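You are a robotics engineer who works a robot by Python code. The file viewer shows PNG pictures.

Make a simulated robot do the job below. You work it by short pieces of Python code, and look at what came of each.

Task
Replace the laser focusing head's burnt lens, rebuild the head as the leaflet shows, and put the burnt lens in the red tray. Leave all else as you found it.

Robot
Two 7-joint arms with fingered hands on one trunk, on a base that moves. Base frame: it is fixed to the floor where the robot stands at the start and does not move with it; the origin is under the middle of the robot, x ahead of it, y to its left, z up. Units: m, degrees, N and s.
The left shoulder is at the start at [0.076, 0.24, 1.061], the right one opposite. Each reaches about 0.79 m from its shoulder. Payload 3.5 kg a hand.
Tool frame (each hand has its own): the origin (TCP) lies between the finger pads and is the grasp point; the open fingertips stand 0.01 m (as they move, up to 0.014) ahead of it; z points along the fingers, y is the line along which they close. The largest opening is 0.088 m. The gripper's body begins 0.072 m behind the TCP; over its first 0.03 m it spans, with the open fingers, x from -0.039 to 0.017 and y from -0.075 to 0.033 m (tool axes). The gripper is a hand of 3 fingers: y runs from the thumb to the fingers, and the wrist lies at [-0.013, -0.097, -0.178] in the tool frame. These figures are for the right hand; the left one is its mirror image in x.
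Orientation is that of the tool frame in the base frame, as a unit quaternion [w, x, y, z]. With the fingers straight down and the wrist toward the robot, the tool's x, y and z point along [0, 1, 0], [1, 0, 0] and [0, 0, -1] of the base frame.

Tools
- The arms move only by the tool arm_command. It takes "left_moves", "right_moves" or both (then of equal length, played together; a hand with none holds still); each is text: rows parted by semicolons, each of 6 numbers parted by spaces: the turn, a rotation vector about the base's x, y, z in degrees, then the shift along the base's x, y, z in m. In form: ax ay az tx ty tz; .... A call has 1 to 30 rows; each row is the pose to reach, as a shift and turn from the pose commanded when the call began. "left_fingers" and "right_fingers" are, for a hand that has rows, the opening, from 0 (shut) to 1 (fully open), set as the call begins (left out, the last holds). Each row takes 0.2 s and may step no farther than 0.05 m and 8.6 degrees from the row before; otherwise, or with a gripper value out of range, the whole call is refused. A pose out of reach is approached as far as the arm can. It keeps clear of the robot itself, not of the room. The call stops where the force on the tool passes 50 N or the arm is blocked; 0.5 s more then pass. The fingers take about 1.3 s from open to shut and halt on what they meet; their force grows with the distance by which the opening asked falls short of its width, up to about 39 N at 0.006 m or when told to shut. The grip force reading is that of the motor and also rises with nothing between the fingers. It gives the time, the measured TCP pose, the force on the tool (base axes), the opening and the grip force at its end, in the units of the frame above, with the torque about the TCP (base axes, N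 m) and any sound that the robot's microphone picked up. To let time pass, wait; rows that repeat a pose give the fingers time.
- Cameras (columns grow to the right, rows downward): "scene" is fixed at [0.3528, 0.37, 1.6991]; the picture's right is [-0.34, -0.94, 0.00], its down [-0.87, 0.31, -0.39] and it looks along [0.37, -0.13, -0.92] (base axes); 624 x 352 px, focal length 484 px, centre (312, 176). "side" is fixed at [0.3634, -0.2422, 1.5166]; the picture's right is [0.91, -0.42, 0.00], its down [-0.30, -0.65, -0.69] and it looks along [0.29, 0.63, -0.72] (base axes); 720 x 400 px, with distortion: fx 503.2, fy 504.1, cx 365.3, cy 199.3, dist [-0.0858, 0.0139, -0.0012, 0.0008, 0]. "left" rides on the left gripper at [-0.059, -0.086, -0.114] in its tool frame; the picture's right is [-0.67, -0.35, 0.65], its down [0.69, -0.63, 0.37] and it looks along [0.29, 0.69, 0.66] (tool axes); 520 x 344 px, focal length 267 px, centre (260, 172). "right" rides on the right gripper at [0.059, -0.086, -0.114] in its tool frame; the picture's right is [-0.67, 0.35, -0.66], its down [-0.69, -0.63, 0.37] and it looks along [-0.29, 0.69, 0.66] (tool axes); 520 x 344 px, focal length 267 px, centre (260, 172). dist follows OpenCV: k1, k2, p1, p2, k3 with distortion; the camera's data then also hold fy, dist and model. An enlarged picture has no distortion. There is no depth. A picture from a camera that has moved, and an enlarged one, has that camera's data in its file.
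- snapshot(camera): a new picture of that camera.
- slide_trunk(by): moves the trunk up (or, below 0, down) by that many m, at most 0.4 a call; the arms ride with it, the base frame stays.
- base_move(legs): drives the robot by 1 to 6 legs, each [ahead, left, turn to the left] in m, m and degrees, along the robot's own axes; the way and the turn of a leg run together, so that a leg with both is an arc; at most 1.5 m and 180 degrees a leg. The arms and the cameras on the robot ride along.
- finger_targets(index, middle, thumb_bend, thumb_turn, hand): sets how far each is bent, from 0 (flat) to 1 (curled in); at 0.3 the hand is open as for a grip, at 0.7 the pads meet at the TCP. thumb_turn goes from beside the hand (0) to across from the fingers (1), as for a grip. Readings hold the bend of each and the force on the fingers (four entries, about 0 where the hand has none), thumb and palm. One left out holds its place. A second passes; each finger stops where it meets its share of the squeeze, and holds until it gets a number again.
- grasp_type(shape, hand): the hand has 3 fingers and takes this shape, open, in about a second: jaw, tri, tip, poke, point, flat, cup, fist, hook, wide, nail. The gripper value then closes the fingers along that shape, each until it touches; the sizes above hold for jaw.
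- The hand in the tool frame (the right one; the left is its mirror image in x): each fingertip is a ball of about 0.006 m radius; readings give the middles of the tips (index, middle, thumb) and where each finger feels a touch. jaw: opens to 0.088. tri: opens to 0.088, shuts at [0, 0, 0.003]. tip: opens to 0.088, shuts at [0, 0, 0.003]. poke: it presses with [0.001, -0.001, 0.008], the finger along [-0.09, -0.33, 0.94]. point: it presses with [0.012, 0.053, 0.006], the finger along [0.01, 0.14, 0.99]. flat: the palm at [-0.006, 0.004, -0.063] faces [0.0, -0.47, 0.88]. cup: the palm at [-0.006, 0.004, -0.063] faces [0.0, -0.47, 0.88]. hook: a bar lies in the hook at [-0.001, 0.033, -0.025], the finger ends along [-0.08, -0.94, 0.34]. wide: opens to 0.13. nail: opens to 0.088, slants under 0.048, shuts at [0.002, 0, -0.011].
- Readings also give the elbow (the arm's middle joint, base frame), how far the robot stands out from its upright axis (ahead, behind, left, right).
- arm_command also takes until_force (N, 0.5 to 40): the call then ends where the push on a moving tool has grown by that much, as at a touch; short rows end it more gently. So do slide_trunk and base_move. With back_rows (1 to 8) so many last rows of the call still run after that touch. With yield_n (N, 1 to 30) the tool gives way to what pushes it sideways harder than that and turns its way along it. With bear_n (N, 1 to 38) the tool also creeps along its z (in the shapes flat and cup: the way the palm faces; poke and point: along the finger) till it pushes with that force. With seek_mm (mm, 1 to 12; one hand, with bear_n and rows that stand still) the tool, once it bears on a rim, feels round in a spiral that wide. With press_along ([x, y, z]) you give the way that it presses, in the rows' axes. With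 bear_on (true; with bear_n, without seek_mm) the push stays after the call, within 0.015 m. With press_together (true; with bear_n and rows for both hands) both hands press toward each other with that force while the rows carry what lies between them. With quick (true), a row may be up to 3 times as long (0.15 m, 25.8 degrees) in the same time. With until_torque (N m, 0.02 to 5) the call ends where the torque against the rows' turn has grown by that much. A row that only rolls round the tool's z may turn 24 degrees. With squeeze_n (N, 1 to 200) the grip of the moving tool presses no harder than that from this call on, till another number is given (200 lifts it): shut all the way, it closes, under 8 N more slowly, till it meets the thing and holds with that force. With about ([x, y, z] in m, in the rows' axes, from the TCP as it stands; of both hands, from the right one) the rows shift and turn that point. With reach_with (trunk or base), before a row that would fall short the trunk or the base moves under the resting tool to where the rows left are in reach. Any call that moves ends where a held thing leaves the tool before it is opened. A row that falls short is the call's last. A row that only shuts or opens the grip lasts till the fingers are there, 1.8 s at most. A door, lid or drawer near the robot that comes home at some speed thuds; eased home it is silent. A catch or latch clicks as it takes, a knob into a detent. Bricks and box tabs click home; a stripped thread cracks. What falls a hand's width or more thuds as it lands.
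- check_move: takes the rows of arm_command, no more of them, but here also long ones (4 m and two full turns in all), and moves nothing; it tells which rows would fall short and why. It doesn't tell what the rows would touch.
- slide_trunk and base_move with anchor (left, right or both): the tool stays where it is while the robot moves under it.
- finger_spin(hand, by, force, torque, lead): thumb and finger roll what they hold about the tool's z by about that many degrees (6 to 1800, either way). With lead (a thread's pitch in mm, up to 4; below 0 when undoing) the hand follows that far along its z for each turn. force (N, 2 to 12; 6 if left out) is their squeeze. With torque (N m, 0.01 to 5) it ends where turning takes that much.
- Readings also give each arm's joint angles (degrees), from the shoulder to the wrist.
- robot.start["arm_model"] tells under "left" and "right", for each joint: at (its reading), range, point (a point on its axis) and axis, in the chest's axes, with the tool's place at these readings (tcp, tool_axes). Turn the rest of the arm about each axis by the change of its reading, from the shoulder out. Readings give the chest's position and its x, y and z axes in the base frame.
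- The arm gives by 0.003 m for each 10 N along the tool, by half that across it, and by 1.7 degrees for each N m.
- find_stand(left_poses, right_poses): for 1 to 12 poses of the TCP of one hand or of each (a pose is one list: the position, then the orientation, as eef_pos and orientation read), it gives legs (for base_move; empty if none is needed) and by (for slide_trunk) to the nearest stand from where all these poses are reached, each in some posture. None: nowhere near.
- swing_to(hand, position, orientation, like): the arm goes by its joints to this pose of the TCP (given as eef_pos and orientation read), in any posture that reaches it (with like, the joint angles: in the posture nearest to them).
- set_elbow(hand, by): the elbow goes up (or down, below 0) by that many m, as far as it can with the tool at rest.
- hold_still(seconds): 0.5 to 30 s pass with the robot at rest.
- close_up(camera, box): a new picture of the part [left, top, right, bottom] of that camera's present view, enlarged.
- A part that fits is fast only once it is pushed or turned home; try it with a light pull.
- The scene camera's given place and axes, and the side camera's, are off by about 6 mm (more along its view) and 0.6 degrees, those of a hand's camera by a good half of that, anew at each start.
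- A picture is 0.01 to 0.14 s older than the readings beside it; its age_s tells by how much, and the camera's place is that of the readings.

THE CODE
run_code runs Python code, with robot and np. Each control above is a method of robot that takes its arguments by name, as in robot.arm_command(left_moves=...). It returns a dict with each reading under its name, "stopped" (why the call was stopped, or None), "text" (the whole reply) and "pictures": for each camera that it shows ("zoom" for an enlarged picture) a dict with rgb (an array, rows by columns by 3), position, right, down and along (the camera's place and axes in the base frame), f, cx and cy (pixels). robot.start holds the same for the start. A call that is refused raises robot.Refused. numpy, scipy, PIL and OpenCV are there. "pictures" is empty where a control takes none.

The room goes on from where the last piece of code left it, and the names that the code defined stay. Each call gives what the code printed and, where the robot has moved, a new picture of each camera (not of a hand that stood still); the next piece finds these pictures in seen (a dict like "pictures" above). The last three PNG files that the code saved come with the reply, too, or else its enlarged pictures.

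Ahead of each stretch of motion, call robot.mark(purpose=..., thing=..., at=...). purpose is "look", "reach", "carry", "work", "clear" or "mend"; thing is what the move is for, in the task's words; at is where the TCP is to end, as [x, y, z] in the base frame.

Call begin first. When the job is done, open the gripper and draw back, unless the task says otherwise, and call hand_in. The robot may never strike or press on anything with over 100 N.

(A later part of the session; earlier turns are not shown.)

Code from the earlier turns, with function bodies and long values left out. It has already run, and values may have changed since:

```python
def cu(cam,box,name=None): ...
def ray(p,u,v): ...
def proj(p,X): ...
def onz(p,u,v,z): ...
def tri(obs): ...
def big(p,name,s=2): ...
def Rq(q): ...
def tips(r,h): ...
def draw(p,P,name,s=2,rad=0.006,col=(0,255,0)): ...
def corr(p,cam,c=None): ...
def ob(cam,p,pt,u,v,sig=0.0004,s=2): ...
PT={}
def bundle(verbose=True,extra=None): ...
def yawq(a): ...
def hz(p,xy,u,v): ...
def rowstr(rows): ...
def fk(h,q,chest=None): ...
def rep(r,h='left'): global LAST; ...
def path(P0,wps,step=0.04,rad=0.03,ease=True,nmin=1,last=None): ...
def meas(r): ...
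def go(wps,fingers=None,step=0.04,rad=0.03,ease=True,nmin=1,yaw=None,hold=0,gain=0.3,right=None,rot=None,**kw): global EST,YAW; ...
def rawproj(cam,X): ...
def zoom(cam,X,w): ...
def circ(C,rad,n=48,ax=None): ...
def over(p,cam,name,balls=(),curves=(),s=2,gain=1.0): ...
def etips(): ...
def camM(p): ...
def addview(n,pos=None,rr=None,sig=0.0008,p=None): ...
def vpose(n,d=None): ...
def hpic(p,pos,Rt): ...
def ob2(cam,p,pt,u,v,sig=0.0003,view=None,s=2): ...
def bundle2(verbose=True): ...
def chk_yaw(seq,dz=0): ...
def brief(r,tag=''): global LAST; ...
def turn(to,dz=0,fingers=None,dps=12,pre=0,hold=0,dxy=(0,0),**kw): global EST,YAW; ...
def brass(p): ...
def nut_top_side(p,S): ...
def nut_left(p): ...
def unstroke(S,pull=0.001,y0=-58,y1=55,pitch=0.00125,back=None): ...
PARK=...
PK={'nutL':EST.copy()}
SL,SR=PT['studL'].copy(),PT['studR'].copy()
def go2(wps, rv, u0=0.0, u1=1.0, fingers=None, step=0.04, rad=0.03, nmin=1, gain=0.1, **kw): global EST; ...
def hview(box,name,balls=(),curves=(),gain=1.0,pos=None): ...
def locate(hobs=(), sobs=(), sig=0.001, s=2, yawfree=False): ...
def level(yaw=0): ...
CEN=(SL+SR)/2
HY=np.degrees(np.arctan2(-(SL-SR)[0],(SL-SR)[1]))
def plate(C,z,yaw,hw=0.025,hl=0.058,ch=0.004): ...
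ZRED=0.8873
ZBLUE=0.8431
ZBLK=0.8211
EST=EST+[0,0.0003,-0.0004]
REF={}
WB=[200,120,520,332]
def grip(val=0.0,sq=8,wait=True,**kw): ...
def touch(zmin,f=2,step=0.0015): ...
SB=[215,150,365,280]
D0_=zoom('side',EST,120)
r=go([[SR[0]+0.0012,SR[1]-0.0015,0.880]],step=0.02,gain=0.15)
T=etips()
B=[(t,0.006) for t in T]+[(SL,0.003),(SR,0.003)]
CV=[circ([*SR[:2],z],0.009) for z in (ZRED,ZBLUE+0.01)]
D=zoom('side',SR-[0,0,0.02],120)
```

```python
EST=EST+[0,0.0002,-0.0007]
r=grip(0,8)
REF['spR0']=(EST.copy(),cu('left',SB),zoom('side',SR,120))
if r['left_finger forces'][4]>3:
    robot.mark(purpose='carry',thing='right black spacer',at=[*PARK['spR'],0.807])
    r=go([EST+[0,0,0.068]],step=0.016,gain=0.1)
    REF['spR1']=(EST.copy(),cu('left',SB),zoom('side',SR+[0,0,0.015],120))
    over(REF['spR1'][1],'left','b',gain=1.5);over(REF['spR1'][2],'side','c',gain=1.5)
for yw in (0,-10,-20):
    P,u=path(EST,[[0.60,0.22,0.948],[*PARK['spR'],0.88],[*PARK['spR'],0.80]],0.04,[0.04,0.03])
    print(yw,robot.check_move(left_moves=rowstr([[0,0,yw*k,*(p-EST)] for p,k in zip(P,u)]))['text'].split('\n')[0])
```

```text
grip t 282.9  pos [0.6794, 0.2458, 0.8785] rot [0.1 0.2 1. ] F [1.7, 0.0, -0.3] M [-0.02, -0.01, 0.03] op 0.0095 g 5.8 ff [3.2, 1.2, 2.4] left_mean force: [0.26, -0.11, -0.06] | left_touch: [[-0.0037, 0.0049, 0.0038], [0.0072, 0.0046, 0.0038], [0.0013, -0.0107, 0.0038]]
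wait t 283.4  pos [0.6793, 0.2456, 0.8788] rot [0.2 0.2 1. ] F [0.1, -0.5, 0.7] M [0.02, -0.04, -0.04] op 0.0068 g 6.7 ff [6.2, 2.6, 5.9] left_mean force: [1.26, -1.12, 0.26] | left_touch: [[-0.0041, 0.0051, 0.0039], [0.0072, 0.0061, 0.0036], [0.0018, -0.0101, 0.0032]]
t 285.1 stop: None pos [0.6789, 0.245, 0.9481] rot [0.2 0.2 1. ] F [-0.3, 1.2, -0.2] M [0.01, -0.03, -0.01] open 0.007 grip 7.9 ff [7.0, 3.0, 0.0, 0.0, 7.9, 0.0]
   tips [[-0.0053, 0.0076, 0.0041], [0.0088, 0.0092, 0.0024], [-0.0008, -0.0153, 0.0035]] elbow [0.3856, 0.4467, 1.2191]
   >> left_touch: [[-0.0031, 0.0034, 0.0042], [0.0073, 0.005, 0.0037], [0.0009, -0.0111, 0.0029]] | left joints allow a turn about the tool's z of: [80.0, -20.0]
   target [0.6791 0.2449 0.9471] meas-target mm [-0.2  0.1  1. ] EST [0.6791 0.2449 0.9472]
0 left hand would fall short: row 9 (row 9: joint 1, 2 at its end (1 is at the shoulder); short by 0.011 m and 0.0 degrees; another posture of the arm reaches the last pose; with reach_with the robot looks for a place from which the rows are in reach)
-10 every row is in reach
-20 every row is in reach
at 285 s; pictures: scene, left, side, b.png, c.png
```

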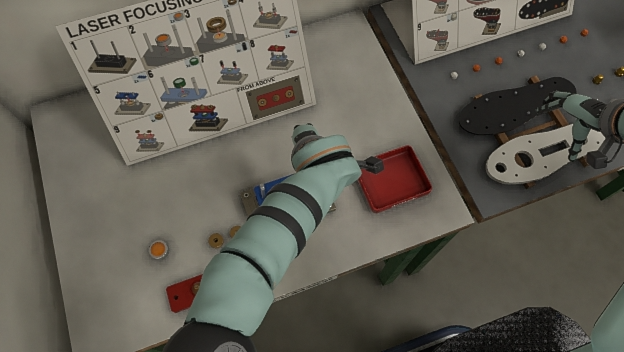

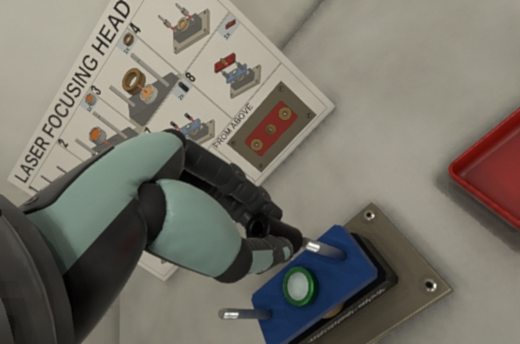

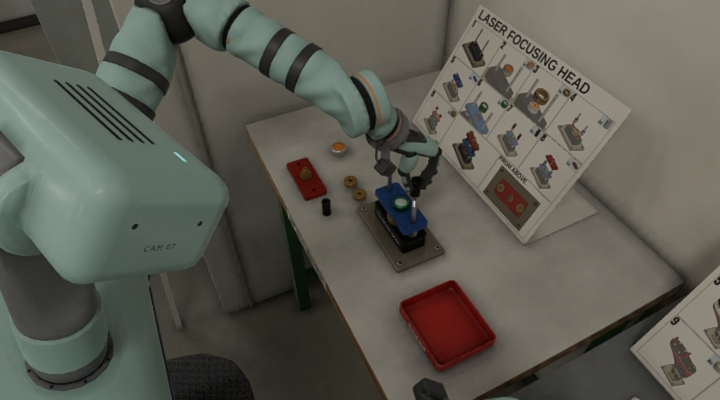

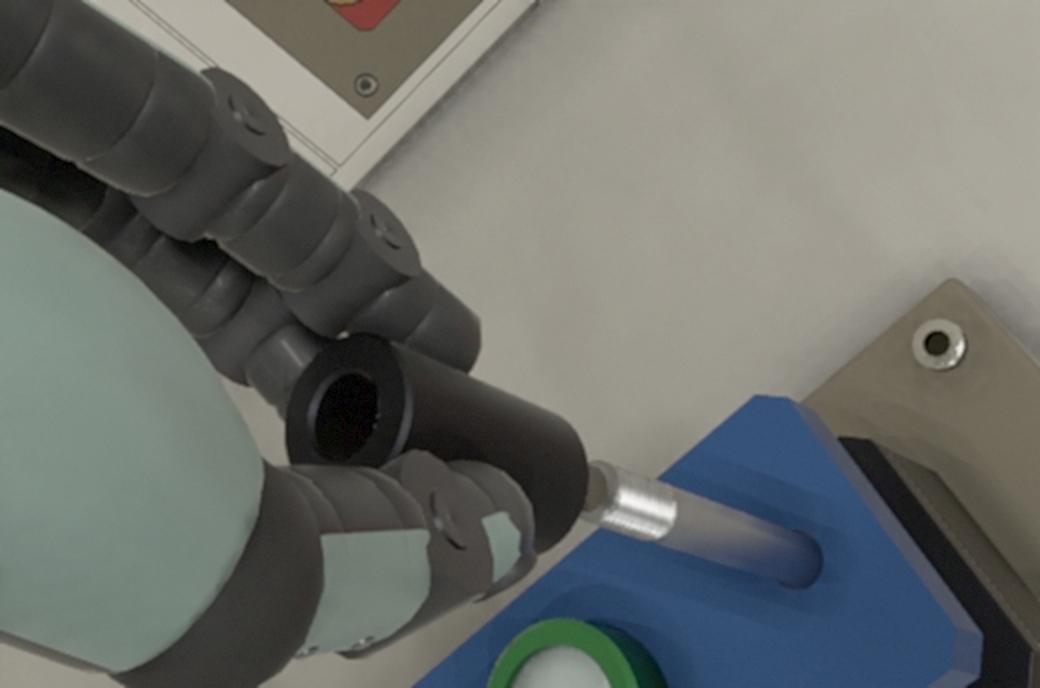

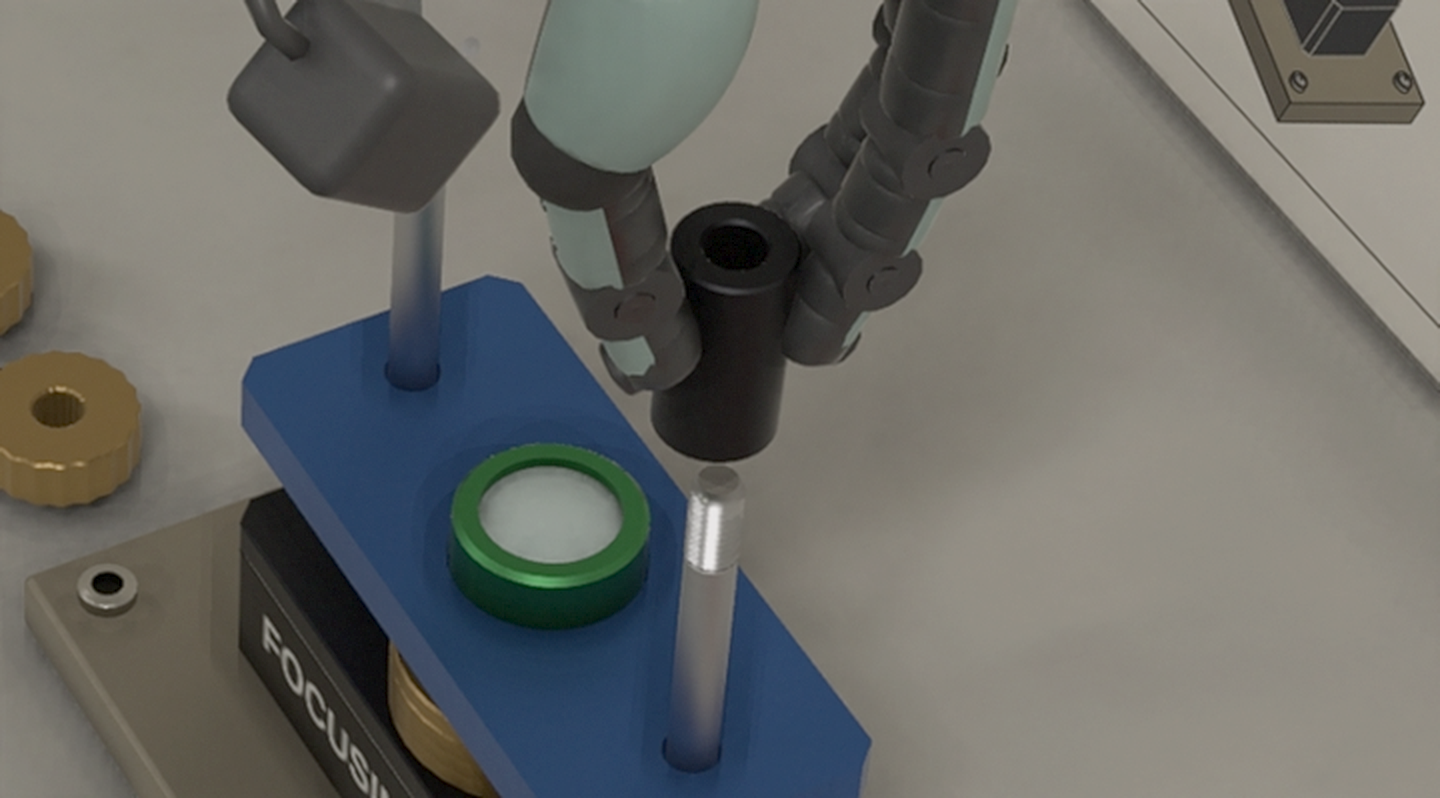

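```python
r=go2([[0.60,0.22,0.948],[*PARK['spR'],0.88],[*PARK['spR'],0.811]],[0,0,-20],u0=0.0,u1=0.8,rad=[0.04,0.03],gain=0.15);YAW=HY-20
r=touch(0.801,f=1.5,step=0.0012)
PK['spR']=EST.copy()
if r['stopped']:
    robot.mark(purpose='clear',thing='right black spacer',at=[*EST[:2],0.87])
    r=grip(0.30,8)
REF['spRpark']=(EST.copy(),cu('left',SB),zoom('side',EST,120))
over(REF['spRpark'][1],'left','b',gain=1.5);over(REF['spRpark'][2],'side','c',gain=1.5)
```

```text
t 287.1 stop: None pos [0.5695, 0.2101, 0.8106] rot [  0.    0.  -18.6] F [-0.5, 0.0, -0.3] M [0.01, 0.02, -0.01] open 0.0073 grip 7.8 ff [6.2, 3.3, 0.0, 0.0, 8.0, 0.0]
   tips [[-0.0053, 0.0076, 0.0041], [0.0088, 0.0092, 0.0024], [-0.0001, -0.0137, 0.0027]] elbow [0.4013, 0.4624, 1.1706]
   >> left_touch: [[-0.0027, 0.0042, 0.0036], [0.0082, 0.0055, 0.0027], [0.0014, -0.01, 0.0024]] | left joints allow a turn about the tool's z of: [30.0, -20.0]
   target [0.572 0.21  0.811] meas-target mm [-2.5  0.1 -0.4] EST [0.5716 0.21   0.8109]
t 289.2 stop: stopped in row 8 (left hand): the force on the tool changed by as much as was asked; the commanded pose now lies on the row's line, as far along as the tool got pos [0.5725, 0.2104, 0.8063] rot [  0.    0.  -18.6] F [0.1, -0.3, -0.2] M [0.0, 0.04, 0.05] open 0.0084 grip 7.6 ff [5.8, 3.4, 0.1, 0.0, 8.2, 0.1]
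   tips [[-0.0061, 0.0067, 0.0045], [0.0088, 0.0092, 0.0024], [0.0, -0.0142, 0.0018]] elbow [0.4061, 0.453, 1.1731]
   >> left_touch: [[-0.0041, 0.0041, 0.0039], [0.0076, 0.0057, 0.0035], [0.0015, -0.0098, 0.0019]] | left joints allow a turn about the tool's z of: [30.0, -10.0] | stopped in row 8 (left hand): the force on the tool changed by as much as was asked; the commanded pose now lies on the row's line, as far along as the tool got
   target [0.5716 0.21   0.801 ] meas-target mm [0.9 0.4 5.3] EST [0.5716 0.21   0.8063]
grip t 290.5  pos [0.5724, 0.2104, 0.8064] rot [  0.    0.  -18.6] F [-0.5, 0.2, 0.1] M [-0.03, 0.03, 0.04] op 0.0273 g 0.0 ff [0.0, 0.0, 0.1] left_mean force: [0.02, 0.0, -0.24]
at 291 s; pictures: scene, left, side, b.png, c.png
```

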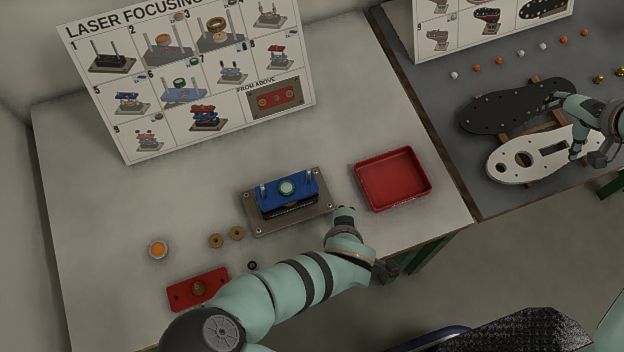

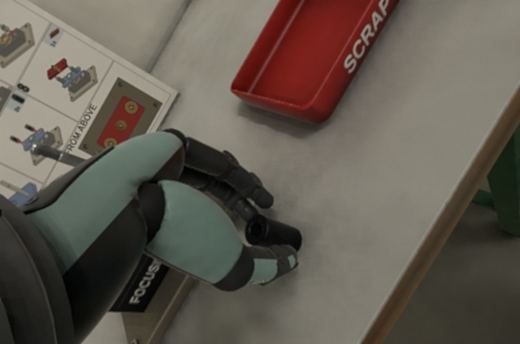

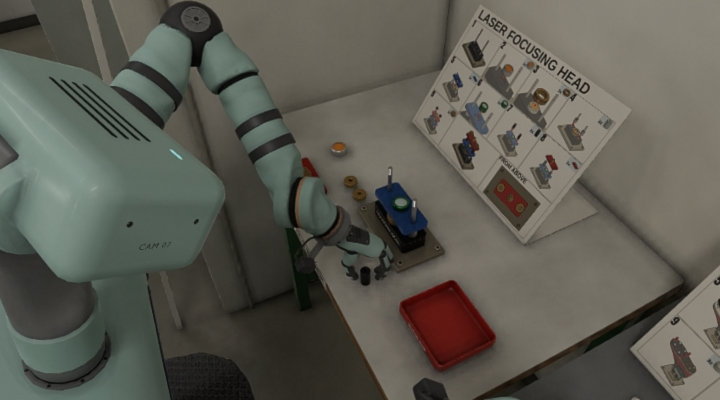

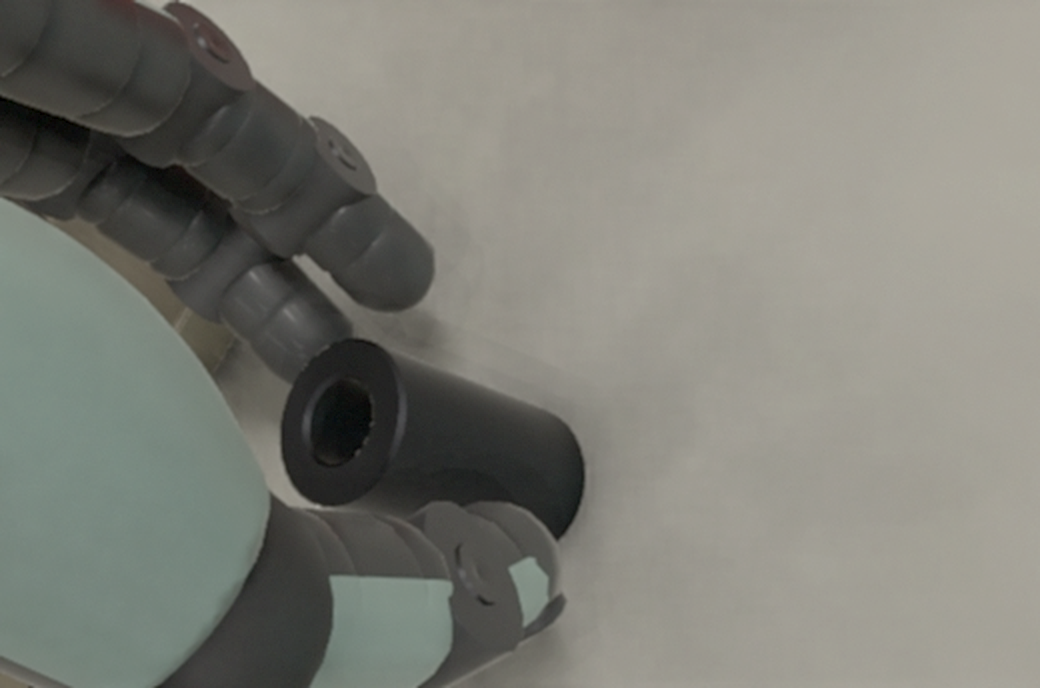

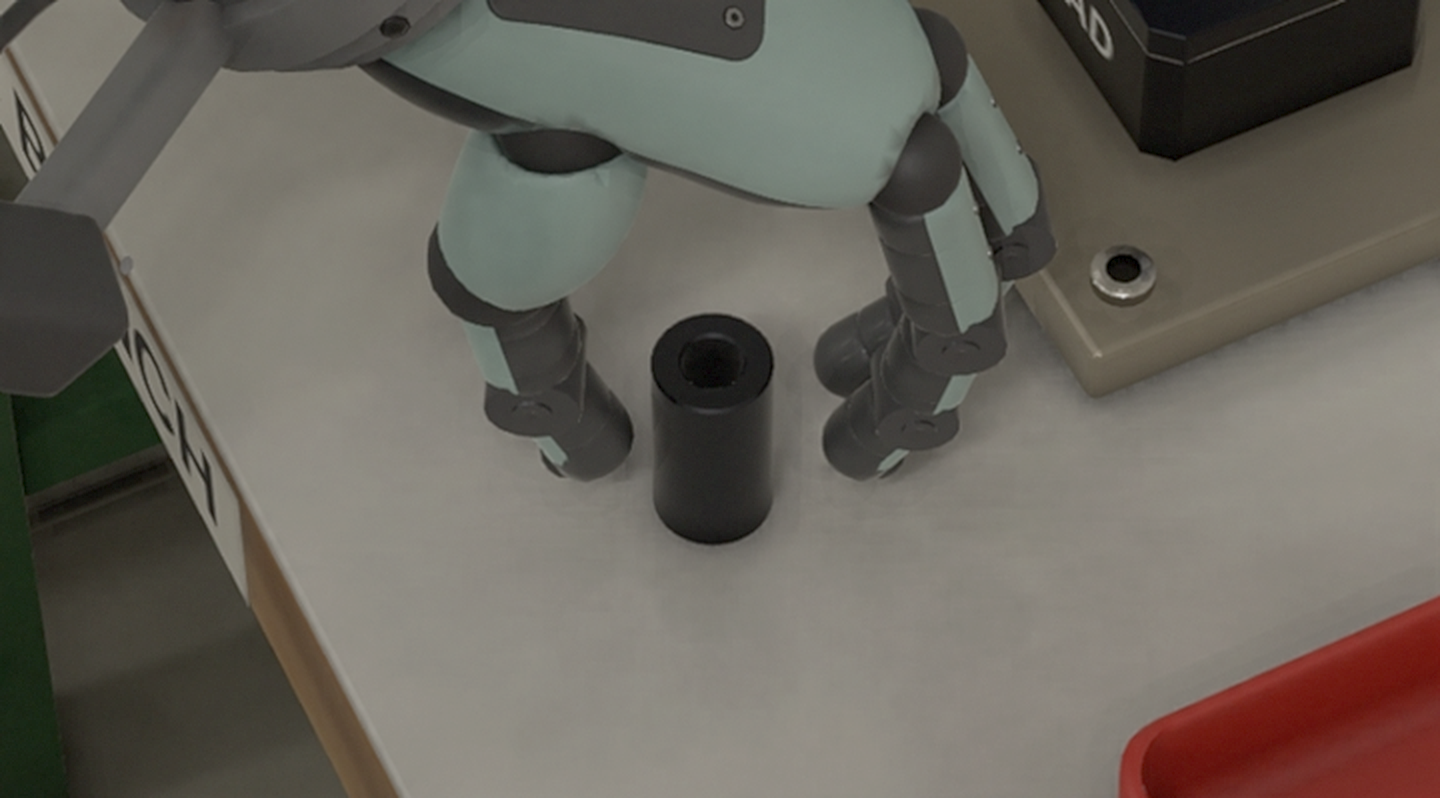

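```python
robot.mark(purpose='reach',thing='blue plate with the green window',at=[CEN[0],CEN[1],ZBLUE+0.0095])
r=go2([[*EST[:2],0.945],[CEN[0]+0.001,CEN[1],0.945],[CEN[0]+0.001,CEN[1],0.90]],level(HY),u0=0.15,u1=0.8,rad=[0.05,0.02],gain=0.2,fingers=0.70);YAW=HY
r=go([[CEN[0]+0.0012,CEN[1],ZBLUE+0.0095]],step=0.018,gain=0.15,rot=level(HY))
T=etips();B=[(t,0.006) for t in T]+[(SL,0.003),(SR,0.003),(PT['scrFR'],0.002)]
CV=[plate(CEN,ZBLUE+0.01,HY)]
q,A=hview(WB,'a',B,CV,gain=1.3);D=zoom('side',CEN-[0,0,0.03],130);over(D,'side','b',B,CV,gain=1.3)
S=zoom('scene',CEN,110);over(S,'scene','c',B,gain=1.3)
```

```text
t 293.2 stop: None pos [0.679, 0.2886, 0.8984] rot [0.2 0.2 0.6] F [-0.4, 0.4, -0.6] M [-0.02, -0.04, 0.02] open 0.0606 grip 0.1 ff [0.0, 0.0, 0.0, 0.0, 0.1, 0.0]
   tips [[-0.0051, 0.0364, 0.0025], [0.0098, 0.0351, 0.0037], [0.0, -0.0367, 0.0017]] elbow [0.3793, 0.4576, 1.2153]
   >> left joints allow a turn about the tool's z of: [20.0, -30.0]
   target [0.6781 0.29   0.9   ] meas-target mm [ 0.9 -1.4 -1.6] EST [0.6783 0.2897 0.8997]
t 294.3 stop: None pos [0.679, 0.2903, 0.8541] rot [0.  0.2 1.1] F [-0.5, -0.5, -0.4] M [0.0, -0.02, 0.03] open 0.0606 grip 0.1 ff [0.1, 0.1, 0.1, 0.1, 0.0, 0.0]
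   tips [[-0.0051, 0.0364, 0.0025], [0.0098, 0.0351, 0.0037], [0.0, -0.0367, 0.0017]] elbow [0.399, 0.4527, 1.202]
   >> left joints allow a turn about the tool's z of: [20.0, -20.0]
   target [0.6783 0.29   0.8526] meas-target mm [0.7 0.3 1.5] EST [0.6784 0.2901 0.8528]
at 294 s; pictures: scene, left, side, a.png, b.png, c.png
```

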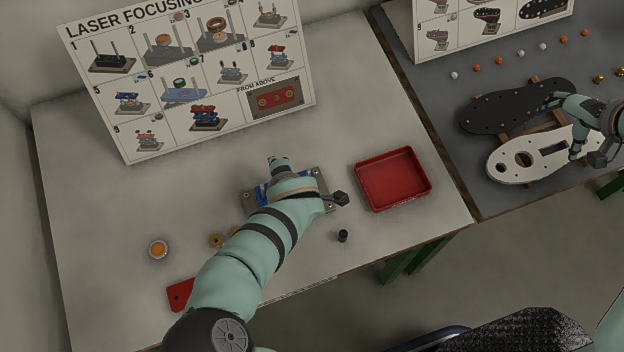

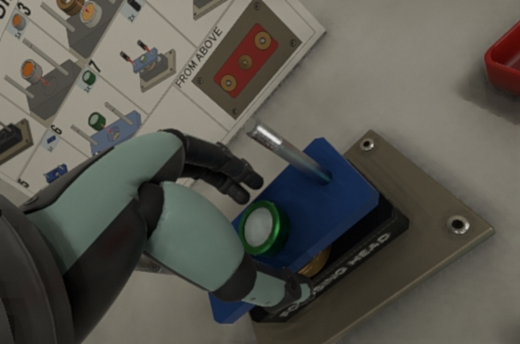

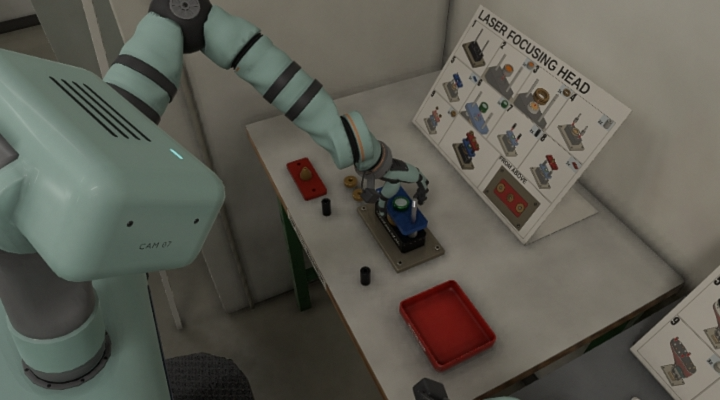

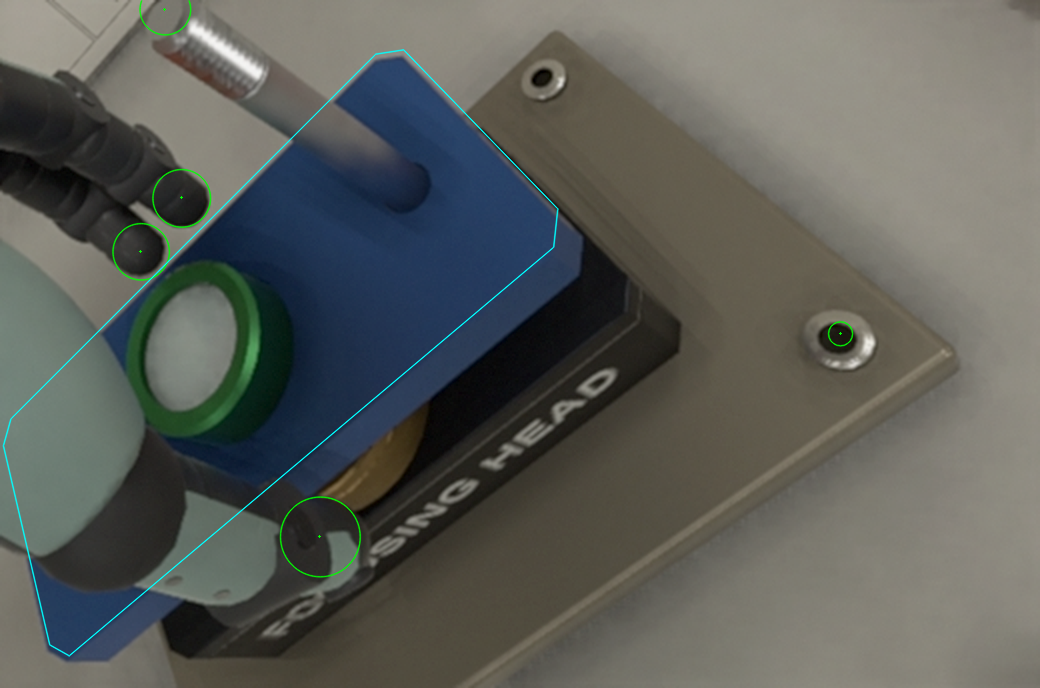

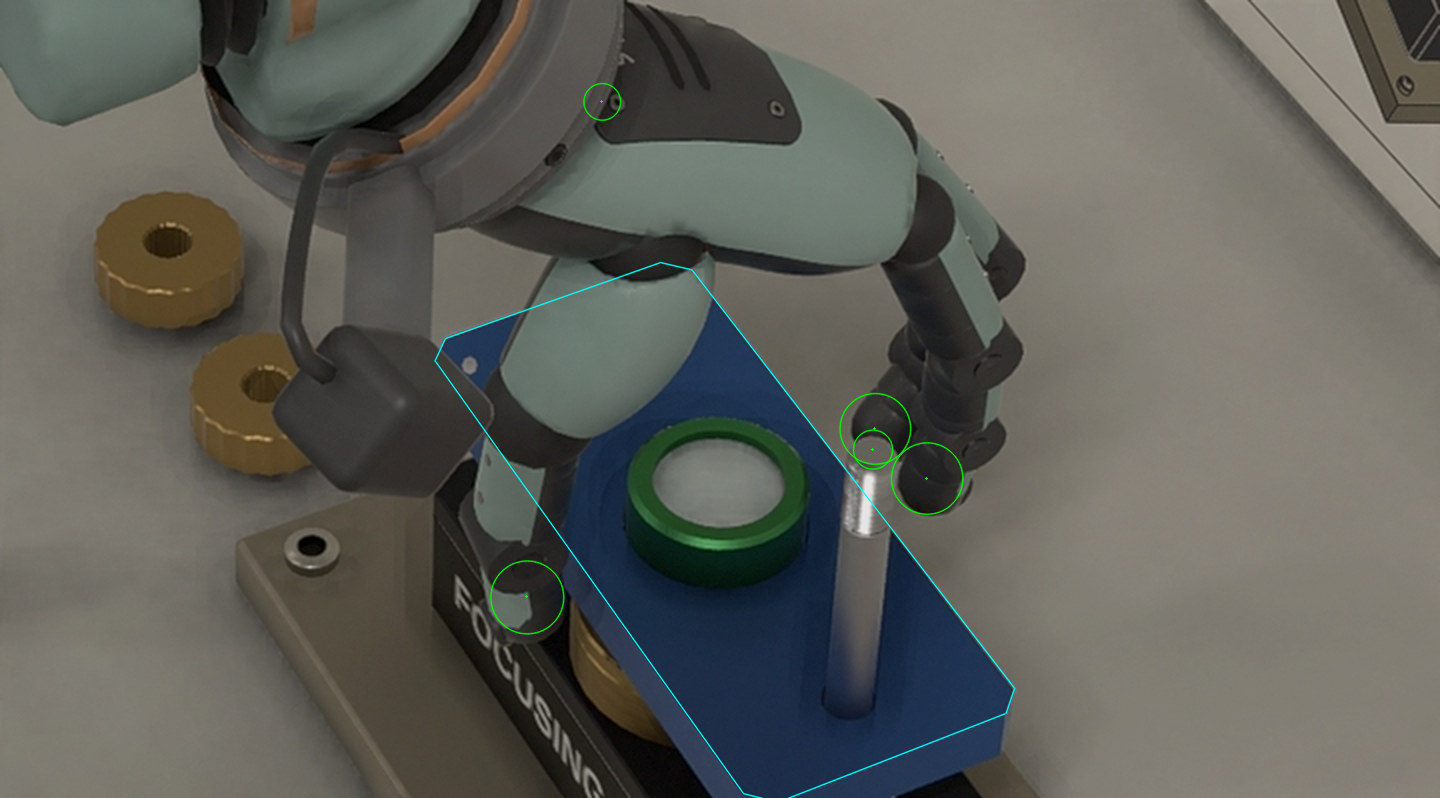

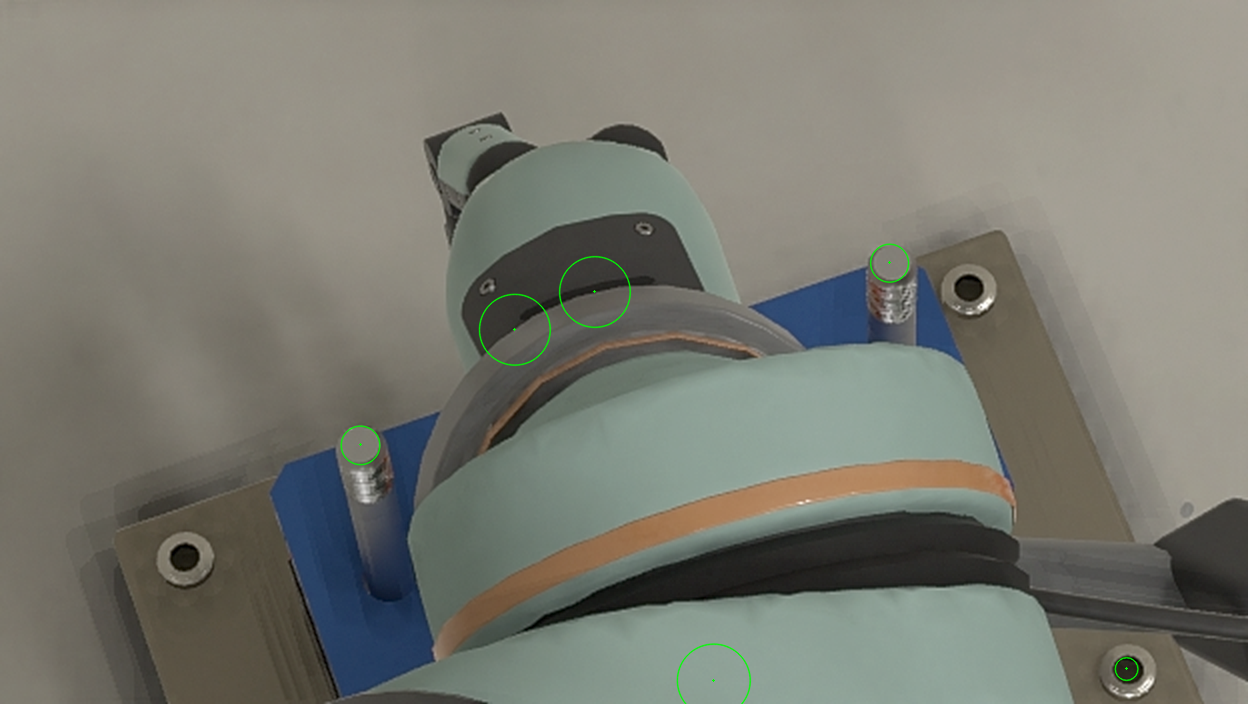

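```python
EST=EST+[0.0003,0,0.0005]
r=grip(0,16);print(r['left_fingertips'])
REF['blue0']=(EST.copy(),cu('left',WB),zoom('side',CEN-[0,0,0.02],130))
if r['left_finger forces'][4]>8:
    robot.mark(purpose='carry',thing='blue plate with the green window',at=[*PARK['blue'],0.79])
    r=go([EST+[-0.0004,0,0.078]],step=0.012,gain=0.1)
    REF['blue1']=(EST.copy(),cu('left',WB),zoom('side',CEN-[0,0,0.02],130))
    over(REF['blue0'][1],'left','a',gain=1.3);over(REF['blue1'][1],'left','b',gain=1.3);over(REF['blue1'][2],'side','c',gain=1.3)
P,u=path(EST,[[0.70,0.41,0.945],[*PARK['blue'],0.90],[*PARK['blue'],0.788]],0.035,[0.04,0.03])
print(robot.check_move(left_moves=rowstr([[0,0,0,*(p-EST)] for p,k in zip(P,u)]))['text'].split('\n')[0])
```

```text
grip t 295.7  pos [0.6787, 0.2903, 0.854] rot [0.  0.2 1.1] F [0.2, -0.1, -0.6] M [-0.01, -0.03, 0.02] op 0.0434 g 15.3 ff [9.2, 5.0, 14.8] left_mean force: [-0.36, -0.22, -0.08] | left_touch: [[-0.004, 0.0242, 0.0035], [0.009, 0.0243, 0.003], [-0.0002, -0.0265, 0.0018]]
[[-0.0053, 0.0272, 0.0035], [0.0089, 0.0278, 0.0026], [0.0002, -0.0306, 0.0027]]
t 298.0 stop: None pos [0.6772, 0.2914, 0.93] rot [0.  0.2 1.1] F [-1.2, 0.1, -0.8] M [0.0, 0.03, 0.0] open 0.0423 grip 16.4 ff [9.6, 5.3, 0.0, 0.1, 15.0, 0.0]
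   tips [[-0.0053, 0.0272, 0.0035], [0.009, 0.0278, 0.0029], [-0.0005, -0.0294, 0.003]] elbow [0.3701, 0.4583, 1.2258]
   >> left_touch: [[-0.0053, 0.0248, 0.0028], [0.009, 0.0237, 0.0031], [-0.0003, -0.0258, 0.0025]] | left joints allow a turn about the tool's z of: [70.0, -40.0]
   target [0.6783 0.2901 0.9313] meas-target mm [-1.1  1.3 -1.3] EST [0.6782 0.2902 0.9312]
every row is in reach
at 298 s; pictures: scene, left, side, a.png, b.png, c.png
```

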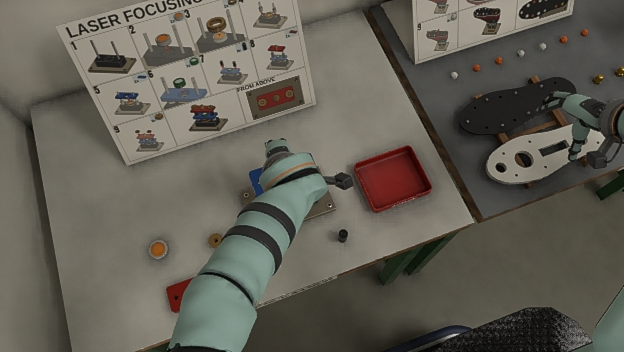

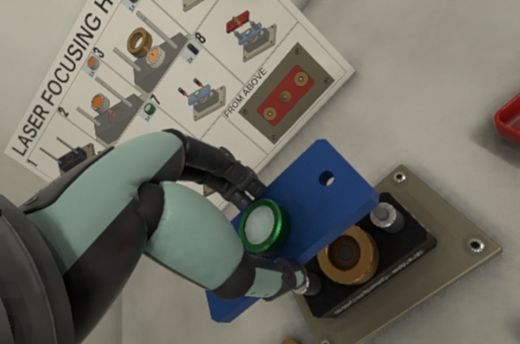

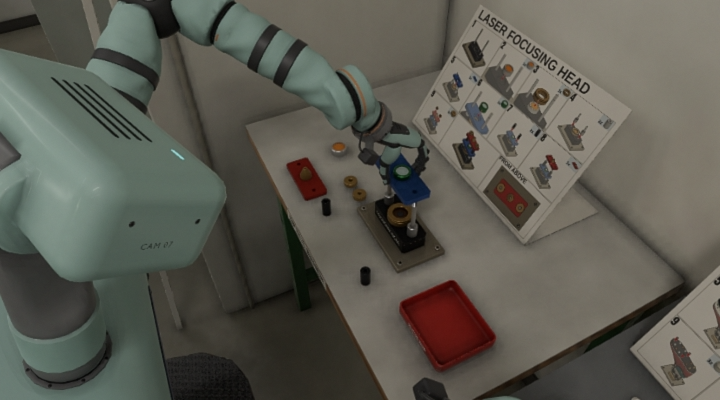

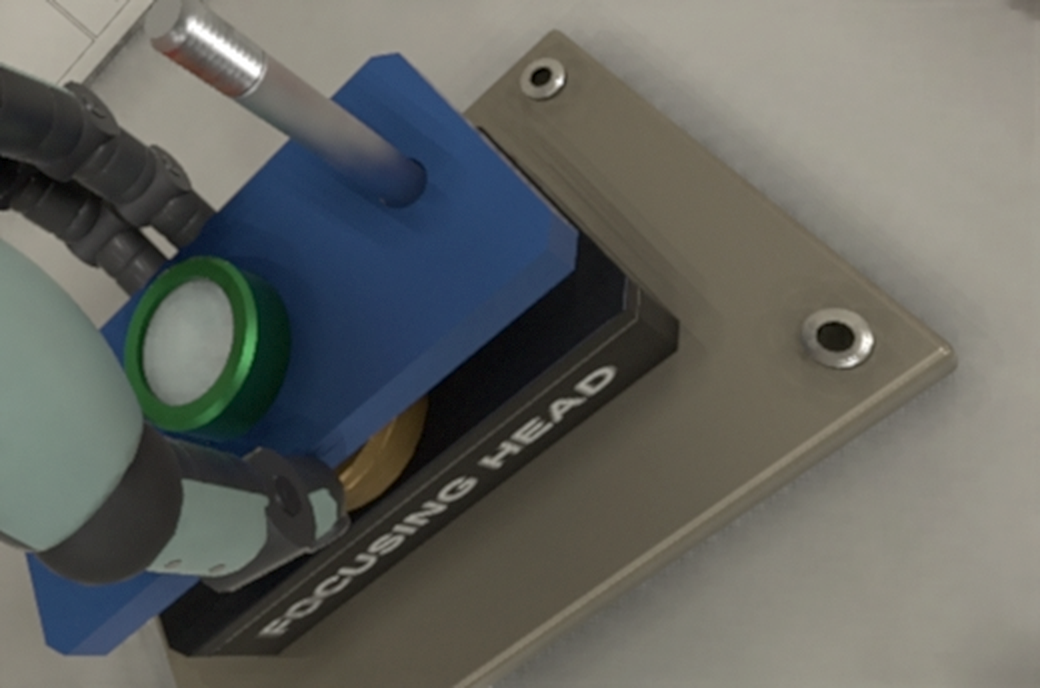

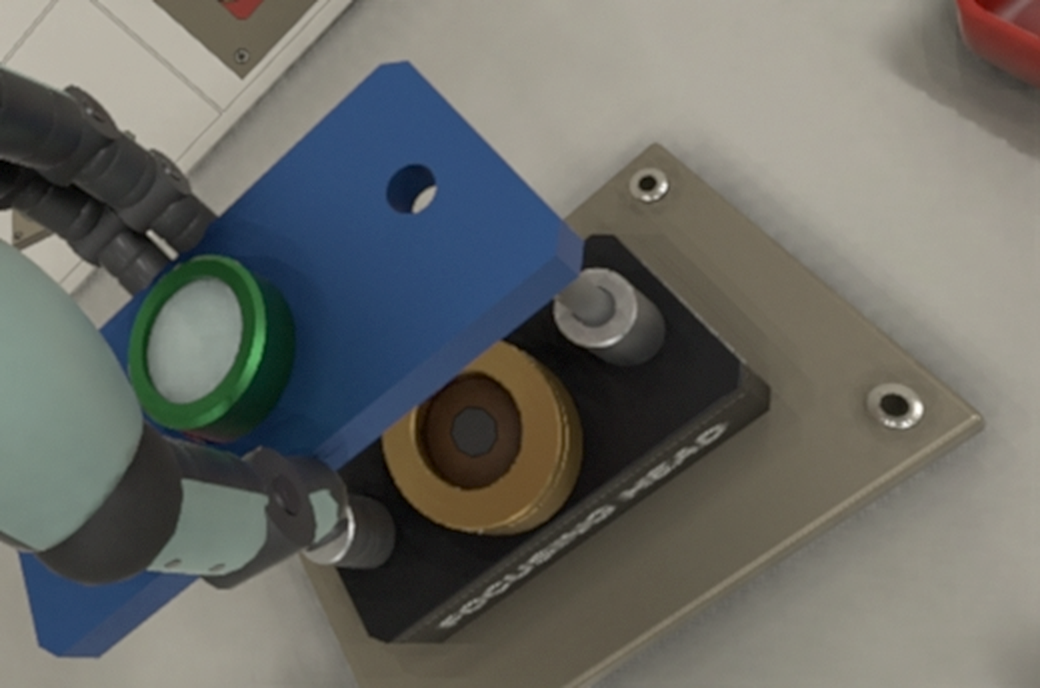

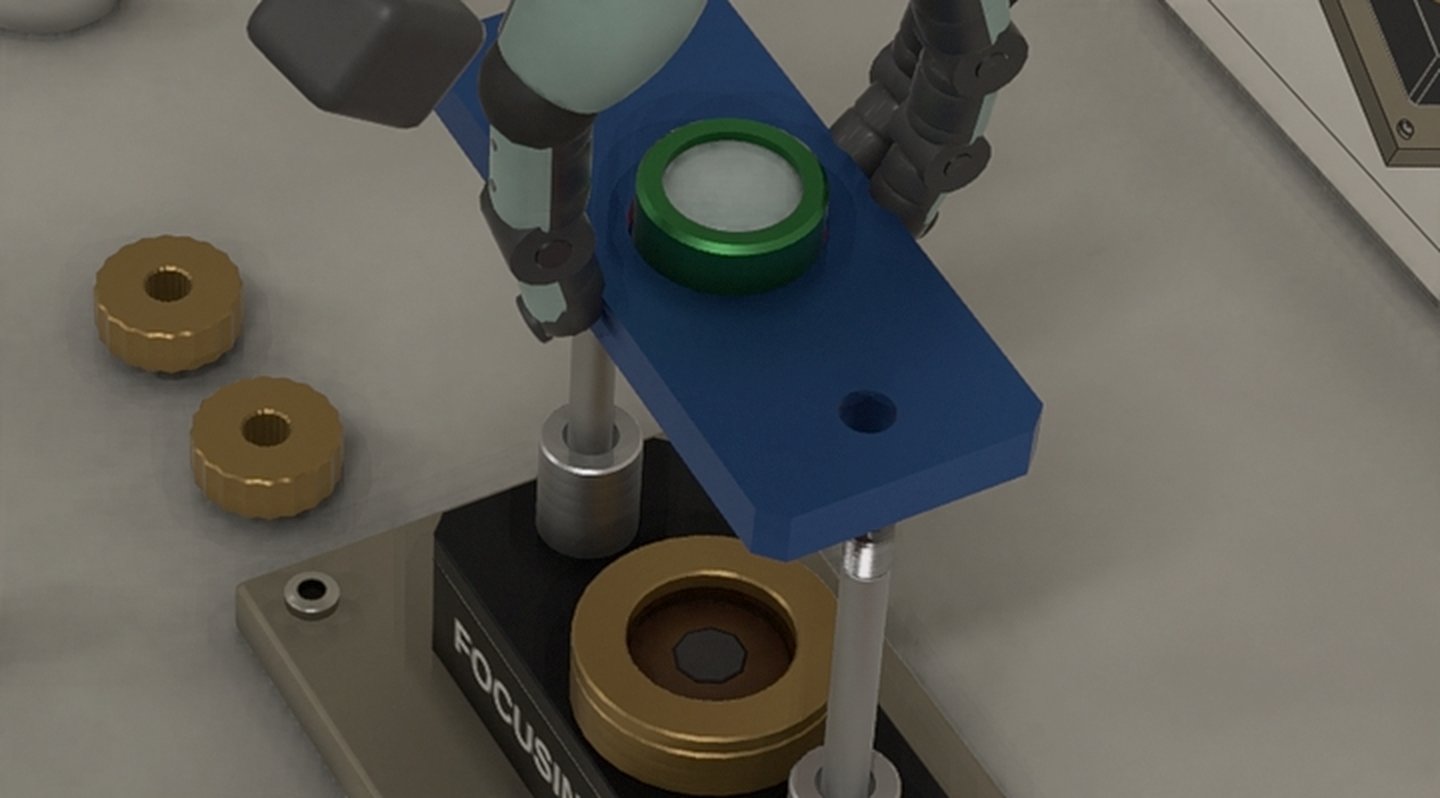

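```python
r=go2([[0.70,0.41,0.945],[*PARK['blue'],0.90],[*PARK['blue'],0.796]],[0,0,0],rad=[0.04,0.03],step=0.032,gain=0.15)
r=touch(0.785,f=2.5,step=0.0013)
PK['blue']=EST.copy();Dq=zoom('side',EST,130)
if r['stopped']:
    robot.mark(purpose='clear',thing='blue plate with the green window',at=[*EST[:2],0.85])
    r=grip(0.70,16)
REF['bluepark']=(EST.copy(),cu('left',WB),zoom('side',EST,130))
D=zoom('side',[CEN[0],CEN[1],0.83],120);S=zoom('scene',[CEN[0],CEN[1],0.83],104)
CV=[circ([*CEN[:2],z],0.023) for z in (ZBLK,0.837)]
over(REF['bluepark'][2],'side','a',gain=1.3);over(D,'side','b',curves=CV,gain=1.3);over(S,'scene','c',curves=CV,gain=1.3)
```

```text
t 301.9 stop: None pos [0.7243, 0.4604, 0.7938] rot [-0.2 -0.1  1.3] F [0.0, -1.1, -1.9] M [-0.01, -0.03, 0.0] open 0.0419 grip 16.0 ff [10.5, 5.4, 0.1, 0.0, 15.7, 0.0]
   tips [[-0.0053, 0.0272, 0.0035], [0.0096, 0.0268, 0.0039], [-0.0005, -0.0294, 0.003]] elbow [0.3973, 0.4715, 1.1539]
   >> left_touch: [[-0.005, 0.0238, 0.0027], [0.0101, 0.0237, 0.0042], [0.0001, -0.0254, 0.0026]] | left joints allow a turn about the tool's z of: [0.0, 0.0]
   target [0.725 0.46  0.796] meas-target mm [-0.7  0.4 -2.2] EST [0.7249 0.4601 0.7957]
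t 303.5 stop: stopped in row 5 (left hand): the force on the tool changed by as much as was asked; the commanded pose now lies on the row's line, as far along as the tool got pos [0.7243, 0.4599, 0.79] rot [-0.1 -0.1  1.3] F [-0.4, 0.1, 0.8] M [0.04, -0.06, -0.02] open 0.0419 grip 15.9 ff [10.4, 7.8, 0.0, 0.0, 15.8, 0.0]
   tips [[-0.0053, 0.0272, 0.0035], [0.0096, 0.0268, 0.0039], [-0.0005, -0.0294, 0.003]] elbow [0.3999, 0.4708, 1.1478]
   >> left_touch: [[-0.0046, 0.0236, 0.0037], [0.0082, 0.0251, 0.0064], [-0.0001, -0.0261, 0.0029]] | left joints allow a turn about the tool's z of: [0.0, 0.0] | stopped in row 5 (left hand): the force on the tool changed by as much as was asked; the commanded pose now lies on the row's line, as far along as the tool got
   target [0.7249 0.4601 0.785 ] meas-target mm [-0.6 -0.2  5. ] EST [0.7249 0.4601 0.79  ]
grip t 305.0  pos [0.7242, 0.4598, 0.7896] rot [-0.2  0.1  1.3] F [1.4, 0.7, 1.3] M [0.01, -0.03, 0.02] op 0.064 g 0.1 ff [0.0, 0.7, 0.0] left_mean force: [-0.26, 0.17, 0.39] | left_touch: [-, [0.008, 0.0399, 0.0099], -]
at 305 s; pictures: scene, left, side, a.png, b.png, c.png
```

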